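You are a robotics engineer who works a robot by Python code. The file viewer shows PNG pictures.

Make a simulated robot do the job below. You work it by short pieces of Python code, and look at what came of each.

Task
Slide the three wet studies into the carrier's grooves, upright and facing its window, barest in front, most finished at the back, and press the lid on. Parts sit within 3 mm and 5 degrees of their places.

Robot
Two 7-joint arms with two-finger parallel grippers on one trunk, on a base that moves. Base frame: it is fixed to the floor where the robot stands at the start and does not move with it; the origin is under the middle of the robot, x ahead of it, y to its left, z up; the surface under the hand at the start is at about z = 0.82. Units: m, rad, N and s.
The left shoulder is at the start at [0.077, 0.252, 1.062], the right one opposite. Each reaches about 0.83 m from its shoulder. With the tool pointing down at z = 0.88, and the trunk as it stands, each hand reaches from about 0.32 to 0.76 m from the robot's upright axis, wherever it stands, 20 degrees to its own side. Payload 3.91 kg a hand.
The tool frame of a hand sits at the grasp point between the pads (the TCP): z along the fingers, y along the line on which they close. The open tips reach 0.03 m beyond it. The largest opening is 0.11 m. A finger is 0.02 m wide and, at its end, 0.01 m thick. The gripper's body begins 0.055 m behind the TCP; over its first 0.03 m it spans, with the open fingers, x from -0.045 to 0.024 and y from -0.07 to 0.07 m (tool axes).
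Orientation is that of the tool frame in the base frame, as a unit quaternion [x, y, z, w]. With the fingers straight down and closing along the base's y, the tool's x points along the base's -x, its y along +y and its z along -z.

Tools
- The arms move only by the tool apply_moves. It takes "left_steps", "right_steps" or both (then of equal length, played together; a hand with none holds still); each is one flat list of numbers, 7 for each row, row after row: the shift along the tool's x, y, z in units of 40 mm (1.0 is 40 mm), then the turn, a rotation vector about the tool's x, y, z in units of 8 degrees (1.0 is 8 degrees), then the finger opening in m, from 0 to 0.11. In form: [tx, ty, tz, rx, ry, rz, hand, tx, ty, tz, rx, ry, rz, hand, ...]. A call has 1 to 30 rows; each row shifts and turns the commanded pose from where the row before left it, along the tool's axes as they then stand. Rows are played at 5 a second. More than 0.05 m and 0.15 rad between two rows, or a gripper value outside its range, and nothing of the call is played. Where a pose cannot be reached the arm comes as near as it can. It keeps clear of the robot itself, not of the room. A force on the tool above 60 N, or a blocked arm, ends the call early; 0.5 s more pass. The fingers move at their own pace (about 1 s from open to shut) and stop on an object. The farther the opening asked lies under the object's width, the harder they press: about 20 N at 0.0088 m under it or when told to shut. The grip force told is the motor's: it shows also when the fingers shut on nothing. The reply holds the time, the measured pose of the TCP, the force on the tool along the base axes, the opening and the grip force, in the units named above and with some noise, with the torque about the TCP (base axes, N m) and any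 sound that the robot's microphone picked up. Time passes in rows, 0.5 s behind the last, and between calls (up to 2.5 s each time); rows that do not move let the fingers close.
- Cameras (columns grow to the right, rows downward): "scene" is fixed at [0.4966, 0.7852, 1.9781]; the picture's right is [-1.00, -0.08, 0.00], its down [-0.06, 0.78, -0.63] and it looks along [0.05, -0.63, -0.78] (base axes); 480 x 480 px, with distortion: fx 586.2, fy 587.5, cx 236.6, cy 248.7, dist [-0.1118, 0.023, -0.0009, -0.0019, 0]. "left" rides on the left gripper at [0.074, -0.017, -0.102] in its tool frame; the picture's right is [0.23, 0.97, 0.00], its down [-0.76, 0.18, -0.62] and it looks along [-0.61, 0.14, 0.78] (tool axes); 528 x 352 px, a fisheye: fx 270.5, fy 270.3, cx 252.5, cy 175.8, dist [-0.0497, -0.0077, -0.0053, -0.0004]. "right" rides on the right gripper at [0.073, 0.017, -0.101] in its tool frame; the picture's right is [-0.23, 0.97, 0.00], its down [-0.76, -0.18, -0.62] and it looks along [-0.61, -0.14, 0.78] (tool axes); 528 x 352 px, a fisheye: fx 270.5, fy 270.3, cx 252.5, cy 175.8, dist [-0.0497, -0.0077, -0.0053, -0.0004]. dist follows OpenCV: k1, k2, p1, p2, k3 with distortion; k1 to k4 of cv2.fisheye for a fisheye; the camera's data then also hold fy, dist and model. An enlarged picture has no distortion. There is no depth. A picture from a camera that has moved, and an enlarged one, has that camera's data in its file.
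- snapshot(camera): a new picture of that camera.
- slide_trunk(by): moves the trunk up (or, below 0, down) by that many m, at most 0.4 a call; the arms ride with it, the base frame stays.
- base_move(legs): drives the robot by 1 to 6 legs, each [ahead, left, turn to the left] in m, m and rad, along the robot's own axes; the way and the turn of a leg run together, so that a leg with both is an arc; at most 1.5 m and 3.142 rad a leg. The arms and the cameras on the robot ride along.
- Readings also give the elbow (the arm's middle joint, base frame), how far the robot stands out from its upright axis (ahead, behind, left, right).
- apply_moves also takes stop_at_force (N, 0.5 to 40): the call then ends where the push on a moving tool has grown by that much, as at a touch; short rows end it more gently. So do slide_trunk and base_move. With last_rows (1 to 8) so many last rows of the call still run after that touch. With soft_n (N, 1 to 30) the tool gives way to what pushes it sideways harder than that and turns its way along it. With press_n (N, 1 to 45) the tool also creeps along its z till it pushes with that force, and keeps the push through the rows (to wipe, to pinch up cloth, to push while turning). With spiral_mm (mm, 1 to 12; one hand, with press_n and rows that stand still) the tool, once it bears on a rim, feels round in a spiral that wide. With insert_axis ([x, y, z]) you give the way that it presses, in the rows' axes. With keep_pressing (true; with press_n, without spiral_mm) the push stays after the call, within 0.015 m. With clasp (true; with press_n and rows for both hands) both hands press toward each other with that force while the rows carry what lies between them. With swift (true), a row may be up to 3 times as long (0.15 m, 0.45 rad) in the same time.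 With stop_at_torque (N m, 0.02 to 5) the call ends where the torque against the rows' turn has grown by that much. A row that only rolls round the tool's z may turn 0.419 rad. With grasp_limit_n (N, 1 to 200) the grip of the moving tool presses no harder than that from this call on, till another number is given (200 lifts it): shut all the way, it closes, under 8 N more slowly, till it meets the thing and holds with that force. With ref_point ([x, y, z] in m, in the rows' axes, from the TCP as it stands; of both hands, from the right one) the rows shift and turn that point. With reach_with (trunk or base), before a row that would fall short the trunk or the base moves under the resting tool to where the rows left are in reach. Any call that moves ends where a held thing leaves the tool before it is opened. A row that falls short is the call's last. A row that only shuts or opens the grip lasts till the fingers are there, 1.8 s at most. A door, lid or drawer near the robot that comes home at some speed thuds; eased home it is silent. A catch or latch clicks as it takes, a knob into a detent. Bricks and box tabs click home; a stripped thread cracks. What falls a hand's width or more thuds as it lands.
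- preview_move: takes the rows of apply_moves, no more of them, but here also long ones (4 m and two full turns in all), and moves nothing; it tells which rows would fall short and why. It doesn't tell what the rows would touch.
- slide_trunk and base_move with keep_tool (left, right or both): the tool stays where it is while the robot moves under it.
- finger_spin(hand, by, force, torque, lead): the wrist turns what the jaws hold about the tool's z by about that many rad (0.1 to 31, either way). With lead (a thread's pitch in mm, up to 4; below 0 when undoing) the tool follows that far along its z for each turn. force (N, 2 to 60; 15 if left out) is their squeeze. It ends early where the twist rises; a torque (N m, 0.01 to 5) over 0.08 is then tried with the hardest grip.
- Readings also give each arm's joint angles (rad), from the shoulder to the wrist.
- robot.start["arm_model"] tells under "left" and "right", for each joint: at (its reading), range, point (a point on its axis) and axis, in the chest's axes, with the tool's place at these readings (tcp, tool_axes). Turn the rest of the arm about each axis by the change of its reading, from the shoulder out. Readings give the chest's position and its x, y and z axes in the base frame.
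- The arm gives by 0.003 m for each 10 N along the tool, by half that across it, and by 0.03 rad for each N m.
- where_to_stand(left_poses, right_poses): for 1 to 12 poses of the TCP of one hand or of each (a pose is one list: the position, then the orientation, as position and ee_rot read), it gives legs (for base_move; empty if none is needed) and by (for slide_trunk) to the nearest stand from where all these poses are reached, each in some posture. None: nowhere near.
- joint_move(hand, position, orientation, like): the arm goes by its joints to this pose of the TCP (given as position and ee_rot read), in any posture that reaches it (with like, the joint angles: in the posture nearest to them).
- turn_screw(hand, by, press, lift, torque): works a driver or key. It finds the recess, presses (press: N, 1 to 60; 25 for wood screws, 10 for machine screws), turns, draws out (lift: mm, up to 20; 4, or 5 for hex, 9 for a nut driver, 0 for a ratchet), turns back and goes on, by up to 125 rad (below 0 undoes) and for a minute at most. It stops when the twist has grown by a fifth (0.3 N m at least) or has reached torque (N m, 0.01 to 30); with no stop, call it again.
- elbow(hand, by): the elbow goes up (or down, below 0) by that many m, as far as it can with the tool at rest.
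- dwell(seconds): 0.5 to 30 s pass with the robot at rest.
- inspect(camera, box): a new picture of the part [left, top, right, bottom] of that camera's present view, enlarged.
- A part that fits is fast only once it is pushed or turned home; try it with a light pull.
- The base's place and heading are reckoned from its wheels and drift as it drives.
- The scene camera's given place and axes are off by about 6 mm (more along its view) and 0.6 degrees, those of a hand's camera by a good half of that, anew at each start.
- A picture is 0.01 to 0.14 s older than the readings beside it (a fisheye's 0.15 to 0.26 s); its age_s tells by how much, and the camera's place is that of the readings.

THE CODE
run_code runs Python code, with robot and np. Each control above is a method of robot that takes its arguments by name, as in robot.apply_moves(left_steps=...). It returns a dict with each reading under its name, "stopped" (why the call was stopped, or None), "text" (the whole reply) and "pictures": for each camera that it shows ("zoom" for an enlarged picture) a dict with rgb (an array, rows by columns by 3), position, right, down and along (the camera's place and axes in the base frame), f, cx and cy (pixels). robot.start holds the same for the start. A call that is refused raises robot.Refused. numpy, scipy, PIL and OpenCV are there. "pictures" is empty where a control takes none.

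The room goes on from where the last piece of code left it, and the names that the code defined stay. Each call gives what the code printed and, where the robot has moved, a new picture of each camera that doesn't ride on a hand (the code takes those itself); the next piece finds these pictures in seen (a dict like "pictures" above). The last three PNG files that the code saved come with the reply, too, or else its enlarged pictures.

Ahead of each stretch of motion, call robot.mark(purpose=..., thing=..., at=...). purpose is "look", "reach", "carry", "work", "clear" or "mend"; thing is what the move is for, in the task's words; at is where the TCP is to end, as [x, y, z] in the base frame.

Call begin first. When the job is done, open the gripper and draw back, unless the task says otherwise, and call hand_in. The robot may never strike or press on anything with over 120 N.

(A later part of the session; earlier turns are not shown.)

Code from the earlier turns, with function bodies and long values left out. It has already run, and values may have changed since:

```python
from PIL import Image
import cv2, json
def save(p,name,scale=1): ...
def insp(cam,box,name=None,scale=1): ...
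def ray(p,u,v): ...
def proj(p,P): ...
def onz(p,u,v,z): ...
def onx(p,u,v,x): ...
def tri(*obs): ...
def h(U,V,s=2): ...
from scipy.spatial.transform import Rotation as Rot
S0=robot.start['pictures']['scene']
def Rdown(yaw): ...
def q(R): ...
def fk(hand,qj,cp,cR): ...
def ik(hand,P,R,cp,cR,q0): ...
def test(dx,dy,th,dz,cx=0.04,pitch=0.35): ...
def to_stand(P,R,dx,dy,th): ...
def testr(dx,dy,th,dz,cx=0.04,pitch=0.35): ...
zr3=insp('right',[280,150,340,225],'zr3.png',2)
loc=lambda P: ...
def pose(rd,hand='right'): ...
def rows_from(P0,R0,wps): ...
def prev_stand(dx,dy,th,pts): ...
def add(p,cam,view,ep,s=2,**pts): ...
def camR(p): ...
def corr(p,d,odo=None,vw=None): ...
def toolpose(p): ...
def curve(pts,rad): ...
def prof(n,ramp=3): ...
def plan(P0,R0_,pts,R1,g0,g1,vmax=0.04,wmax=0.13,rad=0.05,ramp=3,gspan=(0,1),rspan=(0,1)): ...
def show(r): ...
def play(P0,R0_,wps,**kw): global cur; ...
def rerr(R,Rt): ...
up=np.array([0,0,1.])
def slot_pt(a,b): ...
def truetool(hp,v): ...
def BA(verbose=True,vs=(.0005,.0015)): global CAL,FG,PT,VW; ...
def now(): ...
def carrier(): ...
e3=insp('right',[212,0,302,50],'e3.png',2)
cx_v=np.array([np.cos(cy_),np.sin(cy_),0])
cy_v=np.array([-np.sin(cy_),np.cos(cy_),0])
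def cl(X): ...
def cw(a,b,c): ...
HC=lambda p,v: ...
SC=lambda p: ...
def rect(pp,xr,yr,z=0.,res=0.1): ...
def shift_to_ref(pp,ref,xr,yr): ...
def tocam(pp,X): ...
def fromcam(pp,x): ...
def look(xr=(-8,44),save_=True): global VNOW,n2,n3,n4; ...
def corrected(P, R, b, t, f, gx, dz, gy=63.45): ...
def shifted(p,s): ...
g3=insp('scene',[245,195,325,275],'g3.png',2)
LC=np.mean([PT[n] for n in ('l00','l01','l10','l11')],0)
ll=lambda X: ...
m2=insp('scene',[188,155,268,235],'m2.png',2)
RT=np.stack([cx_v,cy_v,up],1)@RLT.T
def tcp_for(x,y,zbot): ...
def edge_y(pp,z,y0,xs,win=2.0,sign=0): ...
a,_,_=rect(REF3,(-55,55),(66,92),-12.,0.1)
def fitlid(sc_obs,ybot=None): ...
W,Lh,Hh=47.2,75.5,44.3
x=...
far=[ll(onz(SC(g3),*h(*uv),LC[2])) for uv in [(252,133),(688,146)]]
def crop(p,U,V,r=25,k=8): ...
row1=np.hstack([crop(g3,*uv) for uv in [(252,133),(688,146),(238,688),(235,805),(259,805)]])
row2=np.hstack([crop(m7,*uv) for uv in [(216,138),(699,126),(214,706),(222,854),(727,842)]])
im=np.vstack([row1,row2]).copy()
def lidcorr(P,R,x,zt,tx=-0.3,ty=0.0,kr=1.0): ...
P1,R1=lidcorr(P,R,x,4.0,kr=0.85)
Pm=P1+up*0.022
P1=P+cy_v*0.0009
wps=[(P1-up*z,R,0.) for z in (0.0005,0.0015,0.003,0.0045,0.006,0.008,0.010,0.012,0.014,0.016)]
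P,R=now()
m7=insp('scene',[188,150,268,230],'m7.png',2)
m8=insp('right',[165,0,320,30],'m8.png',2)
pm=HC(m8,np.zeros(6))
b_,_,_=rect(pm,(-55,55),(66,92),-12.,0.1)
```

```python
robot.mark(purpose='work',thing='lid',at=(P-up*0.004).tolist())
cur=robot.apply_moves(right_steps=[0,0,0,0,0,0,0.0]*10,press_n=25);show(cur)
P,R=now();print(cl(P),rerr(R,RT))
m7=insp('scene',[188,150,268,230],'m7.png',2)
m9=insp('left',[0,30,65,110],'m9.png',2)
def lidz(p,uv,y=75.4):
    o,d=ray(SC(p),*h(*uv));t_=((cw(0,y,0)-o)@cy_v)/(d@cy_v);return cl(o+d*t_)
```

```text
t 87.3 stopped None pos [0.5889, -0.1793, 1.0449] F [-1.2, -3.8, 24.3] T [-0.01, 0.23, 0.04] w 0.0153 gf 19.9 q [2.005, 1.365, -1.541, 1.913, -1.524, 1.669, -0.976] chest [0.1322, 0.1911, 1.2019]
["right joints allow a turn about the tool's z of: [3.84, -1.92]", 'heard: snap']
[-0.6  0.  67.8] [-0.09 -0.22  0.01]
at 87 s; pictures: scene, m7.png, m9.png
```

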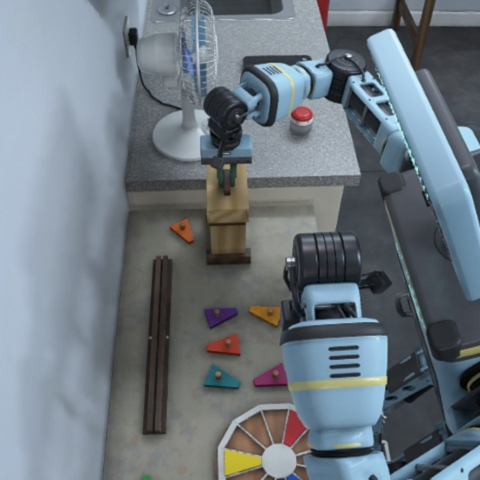

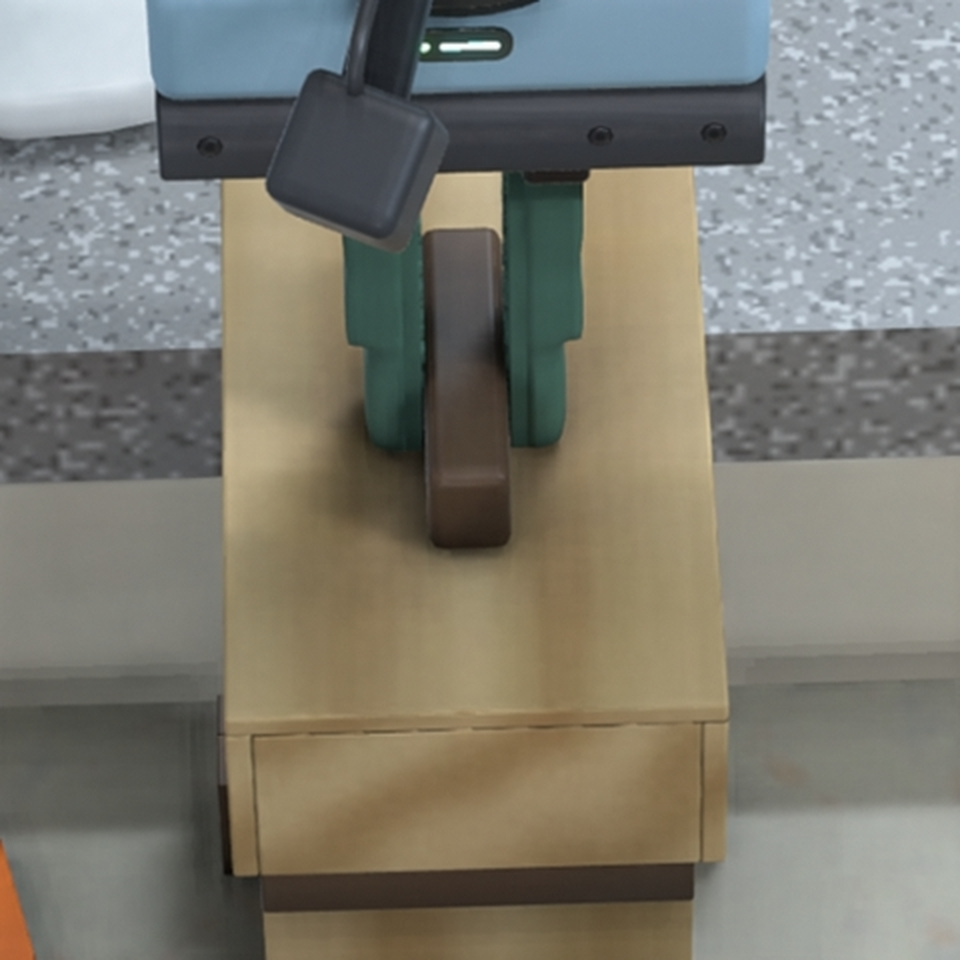

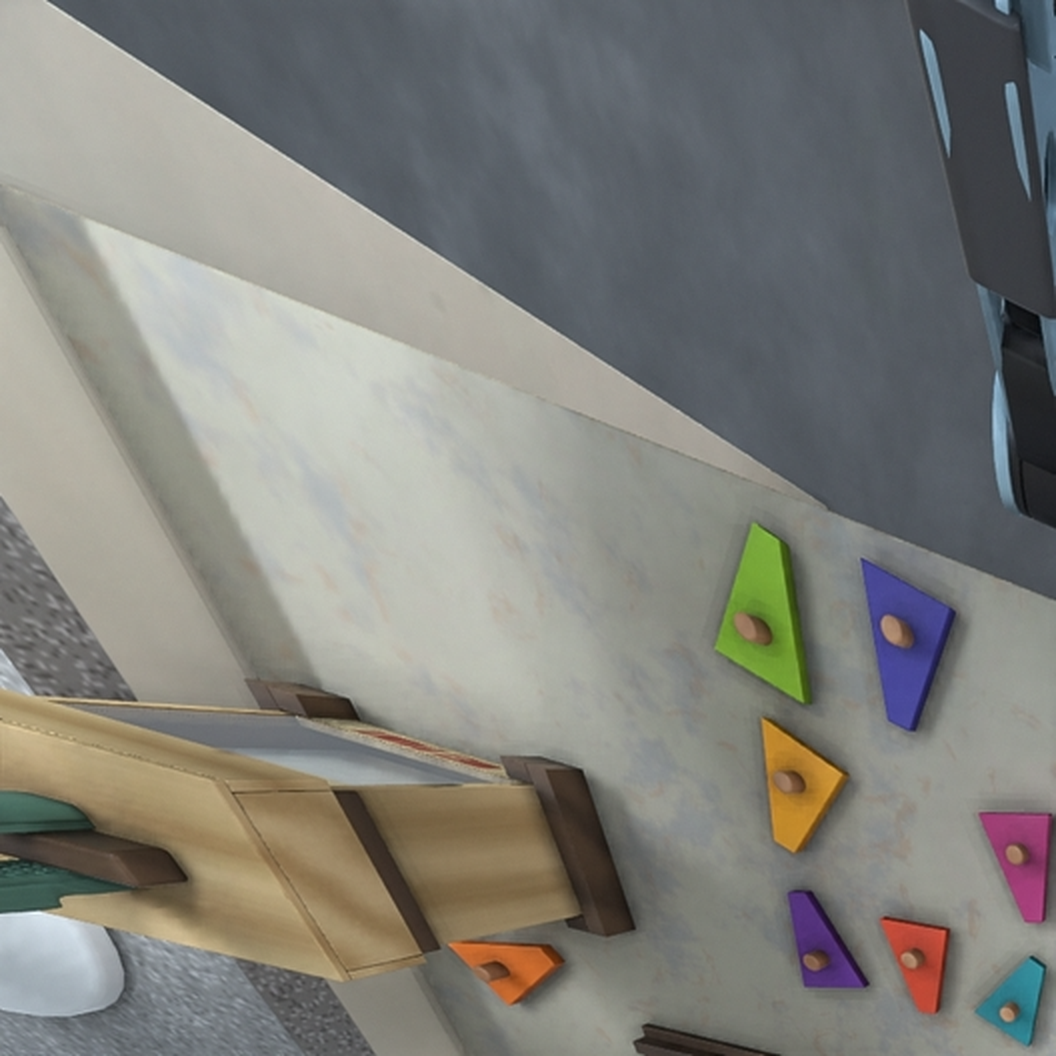

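```python
w0=np.array(Image.fromarray(m2['rgb']).crop((100,350,240,440)).resize((980,630),Image.BICUBIC))
w1=np.array(Image.fromarray(m7['rgb']).crop((100,380,240,470)).resize((980,630),Image.BICUBIC))
Image.fromarray(np.clip(np.vstack([w0,w1]).astype(float)**0.75*4.5,0,255).astype(np.uint8)).save('cmp.png')
def vprof(p,y,zr=(-25,5)):
    zz_=np.arange(zr[0],zr[1],0.5);out=[]
    for z in zz_:
        uv=proj(SC(p),[cw(x_,y,z) for x_ in np.linspace(-30,30,25)]).astype(np.float32)
        out.append(cv2.remap(p['rgb'],uv[None,:,0],uv[None,:,1],cv2.INTER_LINEAR)[0].mean())
    return zz_,np.array(out)
z_,a0=vprof(m2,75);z_,a1=vprof(m7,75)
for z,u,v in zip(z_,a0,a1): print(z,round(u),round(v))
print(lidz(m7,(234,877)),lidz(m7,(726,861)),lidz(m7,(228,736)))
# ledge height from the start pictures
print(tri((corr(zr3,CAL['right'],CAL['odo'],VW['R0']),*h(636,233)),(HC(e3,'R4'),*h(88,327)))[0:2], cl(tri((corr(zr3,CAL['right'],CAL['odo'],VW['R0']),*h(636,233)),(HC(e3,'R4'),*h(88,327)))[0]))
```

```text
-25.0 87 85
-24.5 86 84
-24.0 85 84
-23.5 84 83
-23.0 83 82
-22.5 84 83
-22.0 76 82
-21.5 59 72
-21.0 46 53
-20.5 43 43
-20.0 45 43
-19.5 46 45
-19.0 46 45
-18.5 47 46
-18.0 47 46
-17.5 47 47
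-17.0 48 47
-16.5 48 47
-16.0 49 48
-15.5 49 48
-15.0 50 49
-14.5 51 49
-14.0 51 50
-13.5 52 50
-13.0 52 50
-12.5 52 51
-12.0 53 51
-11.5 56 50
-11.0 61 49
-10.5 64 59
-10.0 61 85
-9.5 57 107
-9.0 53 112
-8.5 49 110
-8.0 44 110
-7.5 41 110
-7.0 40 110
-6.5 39 110
-6.0 39 111
-5.5 47 111
-5.0 58 112
-4.5 63 112
-4.0 66 113
-3.5 71 113
-3.0 76 113
-2.5 80 114
-2.0 84 115
-1.5 87 115
-1.0 90 115
-0.5 93 115
0.0 96 116
0.5 99 116
1.0 101 116
1.5 104 116
2.0 107 116
2.5 109 116
3.0 111 116
3.5 112 117
4.0 112 117
4.5 115 117
[ 47.2  75.4 -10.1] [-48.   75.4  -9.5] [46.6 75.4 30.6]
(array([ 0.5401, -0.1097,  0.9671]), [0.0, 0.0]) [-41.6  75.   -9.8]
at 87 s; pictures: cmp.png
```

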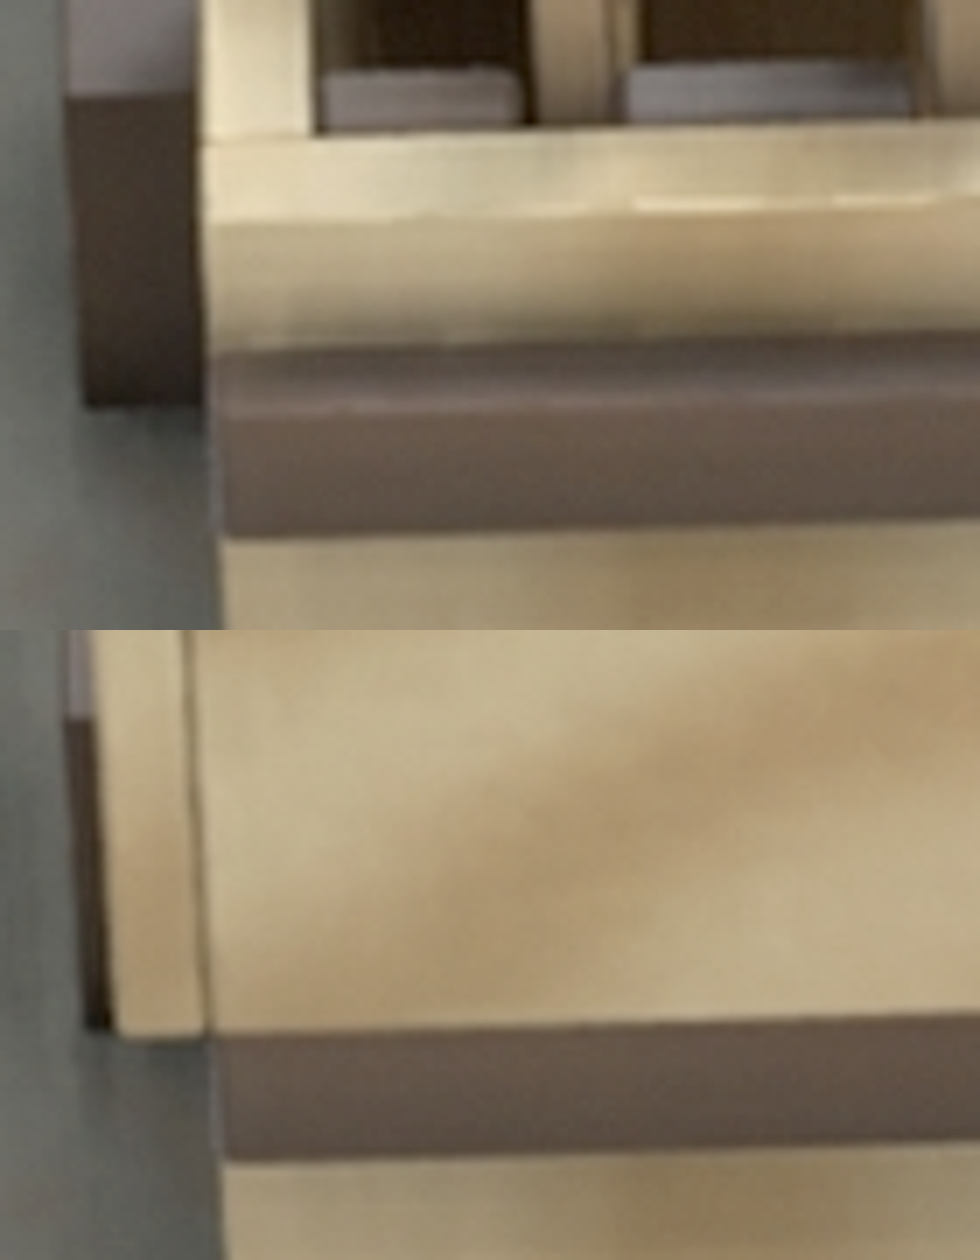

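```python
P,R=now()
Tend=P+up*0.09-cx_v*0.13
robot.mark(purpose='clear',thing='lid',at=Tend.tolist())
cur=robot.apply_moves(right_steps=[0,0,0,0,0,0,0.04]);show(cur)
P,R=now()
wps=plan(P,R,[P+up*0.075,Tend],R,0.04,0.08,vmax=0.032,rad=0.04,ramp=3,gspan=(0.25,1))
print(robot.preview_move(right_steps=rows_from(P,R,wps))['text'])
play(P,R,wps)
R6=robot.snapshot(camera='right')['pictures']['right'];save(R6,'r.png',2)
q1=insp('scene',[178,155,298,275],'q1.png',2)
q2=insp('right',[300,0,480,170],'q2.png',2)
```

```text
t 88.7 stopped None pos [0.5903, -0.179, 1.0454] F [-0.2, -0.1, -0.1] T [0.02, -0.01, -0.02] w 0.0405 gf 0.1 q [2.005, 1.365, -1.536, 1.915, -1.522, 1.674, -0.972] chest [0.1336, 0.1893, 1.2014]
["right joints allow a turn about the tool's z of: [3.84, -1.92]"]
every row is in reach
t 91.3 stopped None pos [0.4593, -0.1924, 1.1225] F [-0.1, 0.1, -0.5] T [0.02, 0.02, -0.01] w 0.0794 gf 0.0 q [2.121, 1.653, -1.321, 2.29, -1.292, 1.918, -0.846] chest [0.1333, 0.1892, 1.2014]
["right joints allow a turn about the tool's z of: [3.84, -2.094]"]
at 91 s; pictures: scene, r.png, q1.png, q2.png
```

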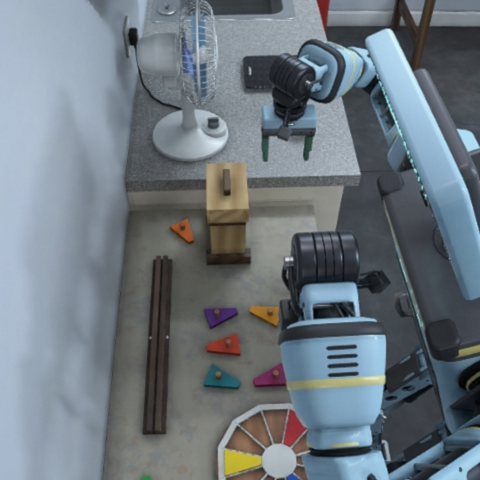

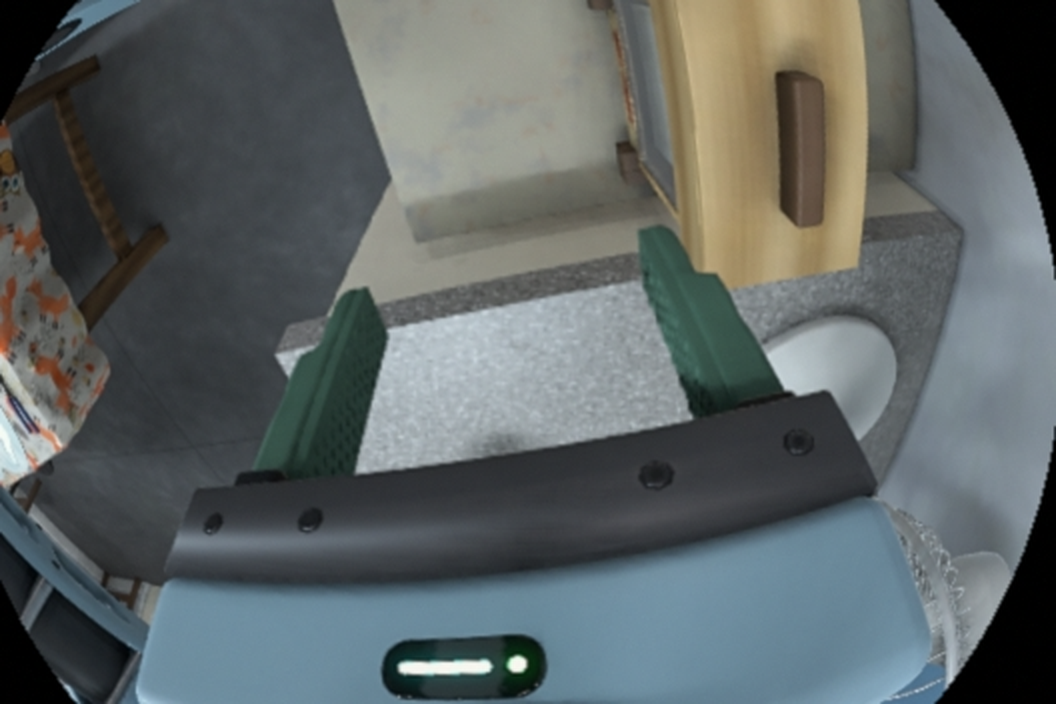

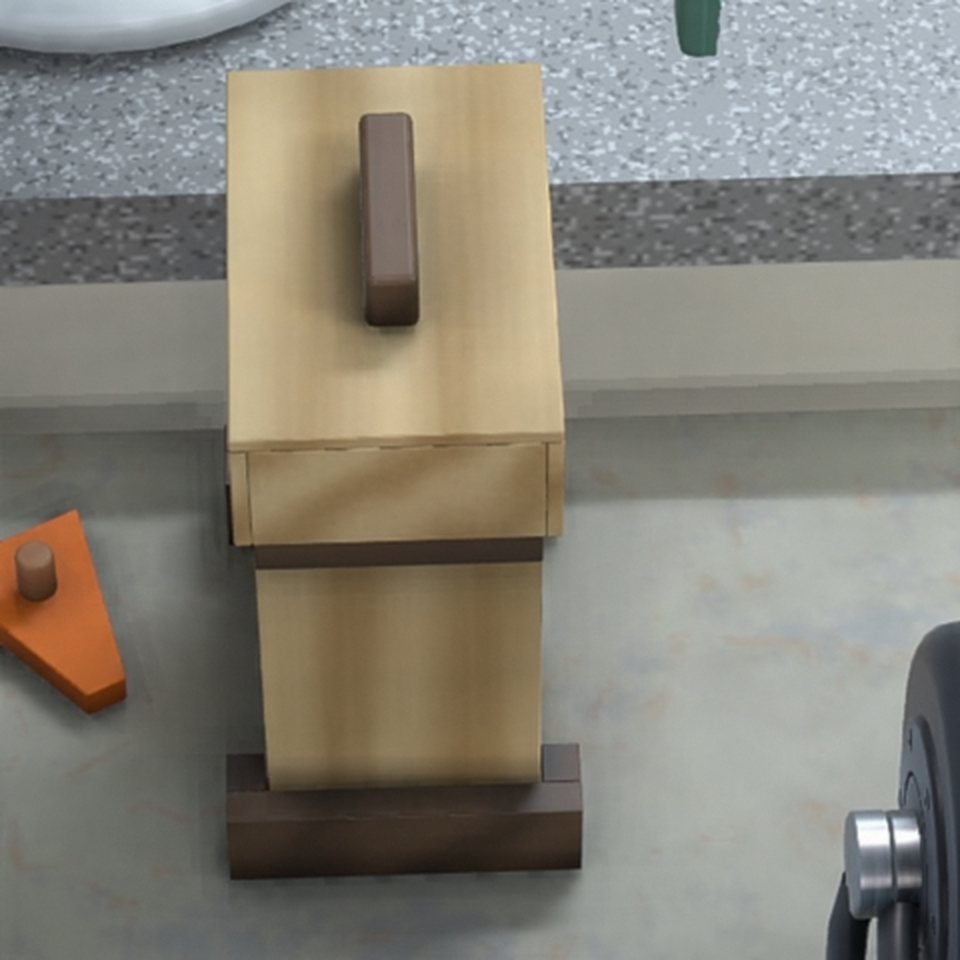

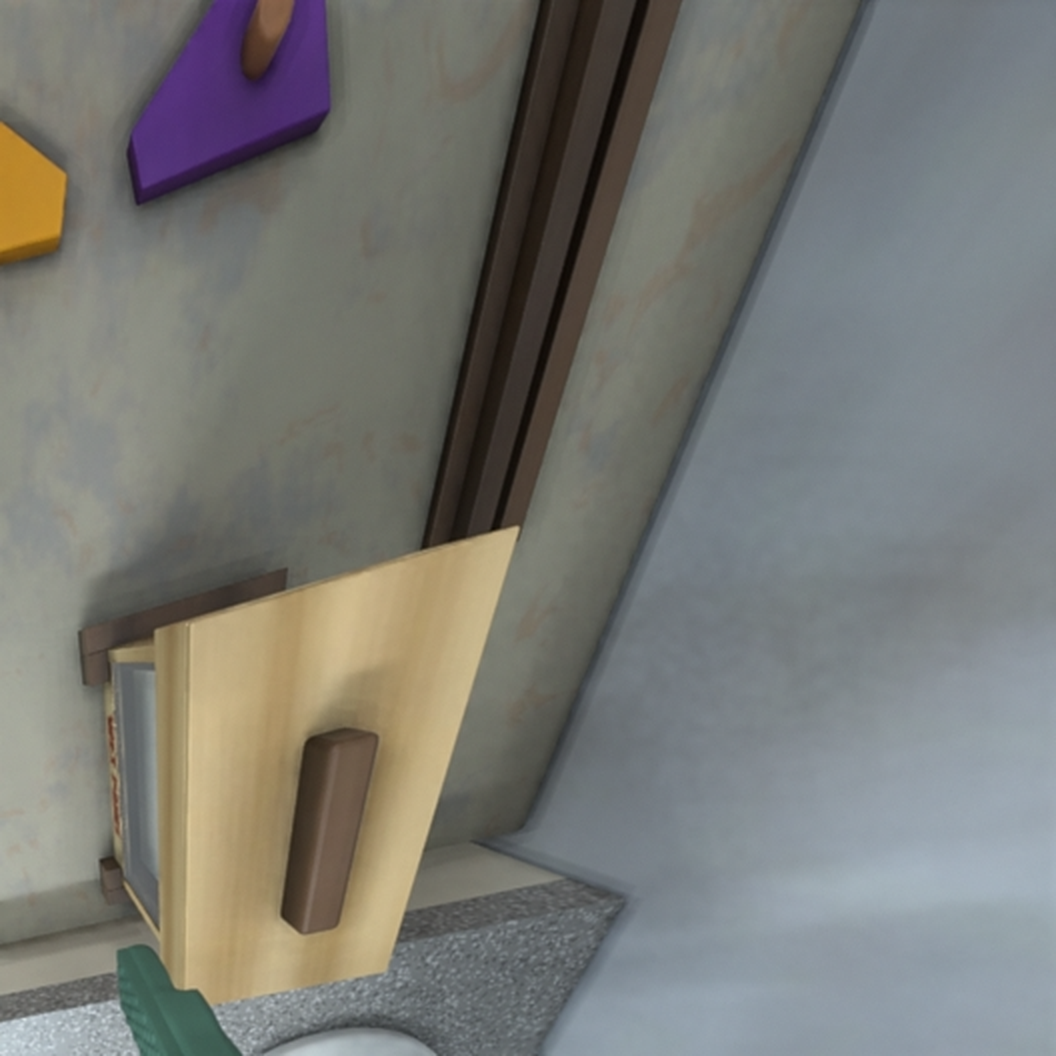

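```python
x=fitlid([(q1,(W,-75.35,Hh),(227,71)),(q1,(-W,-75.35,Hh),(540,64)),(q1,(-W,Lh,Hh-4.4),(565,442)),(q1,(W,Lh,Hh-4.4),(229,452)),(q1,(W,Lh,0),(234,546)),(q1,(-W,Lh,0),(562,535))],75.5)
A=S0['rgb'].astype(float);B=seen['scene']['rgb'].astype(float)
Image.fromarray(np.hstack([A,B,np.clip(np.abs(A-B)*3,0,255)]).astype(np.uint8)).save('diff.png')
```

```text
lid x,y,z,rx,ry,rz [ 0.04  0.03 -9.43  0.07 -0.06  0.03] res [ 0.2  0.3 -0.3 -0.4 -0.9  0.4  0.5  0.1  0.9 -0.7 -0.3  0.2  0.1  0.2 -0.1]
at 91 s; pictures: diff.png
```

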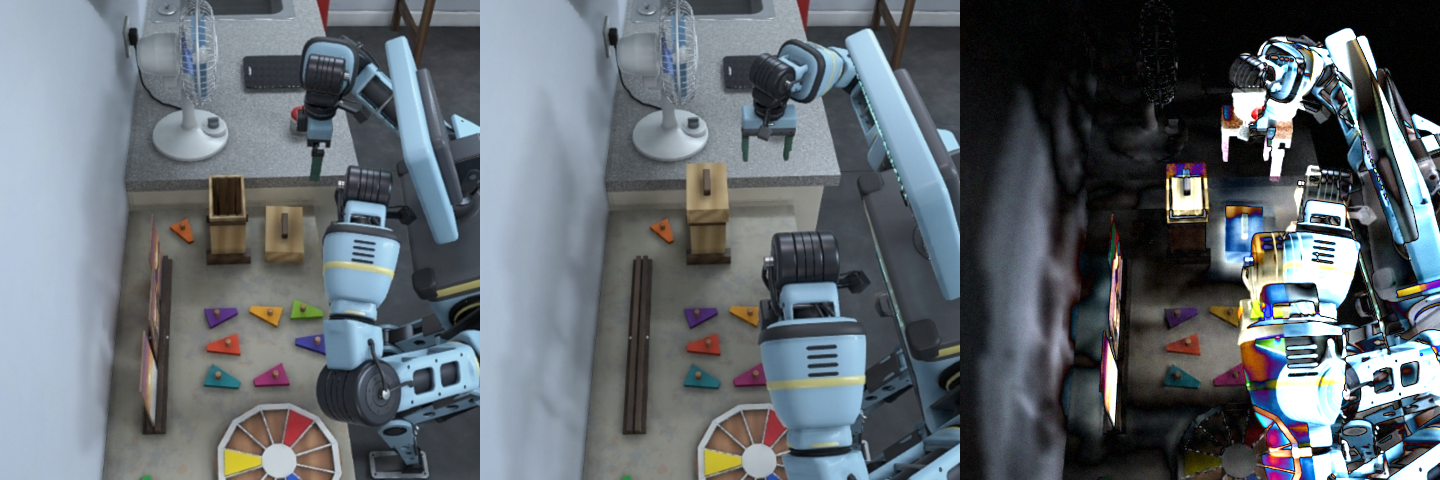

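Request:
hand_in()

```text
Handed in.
```

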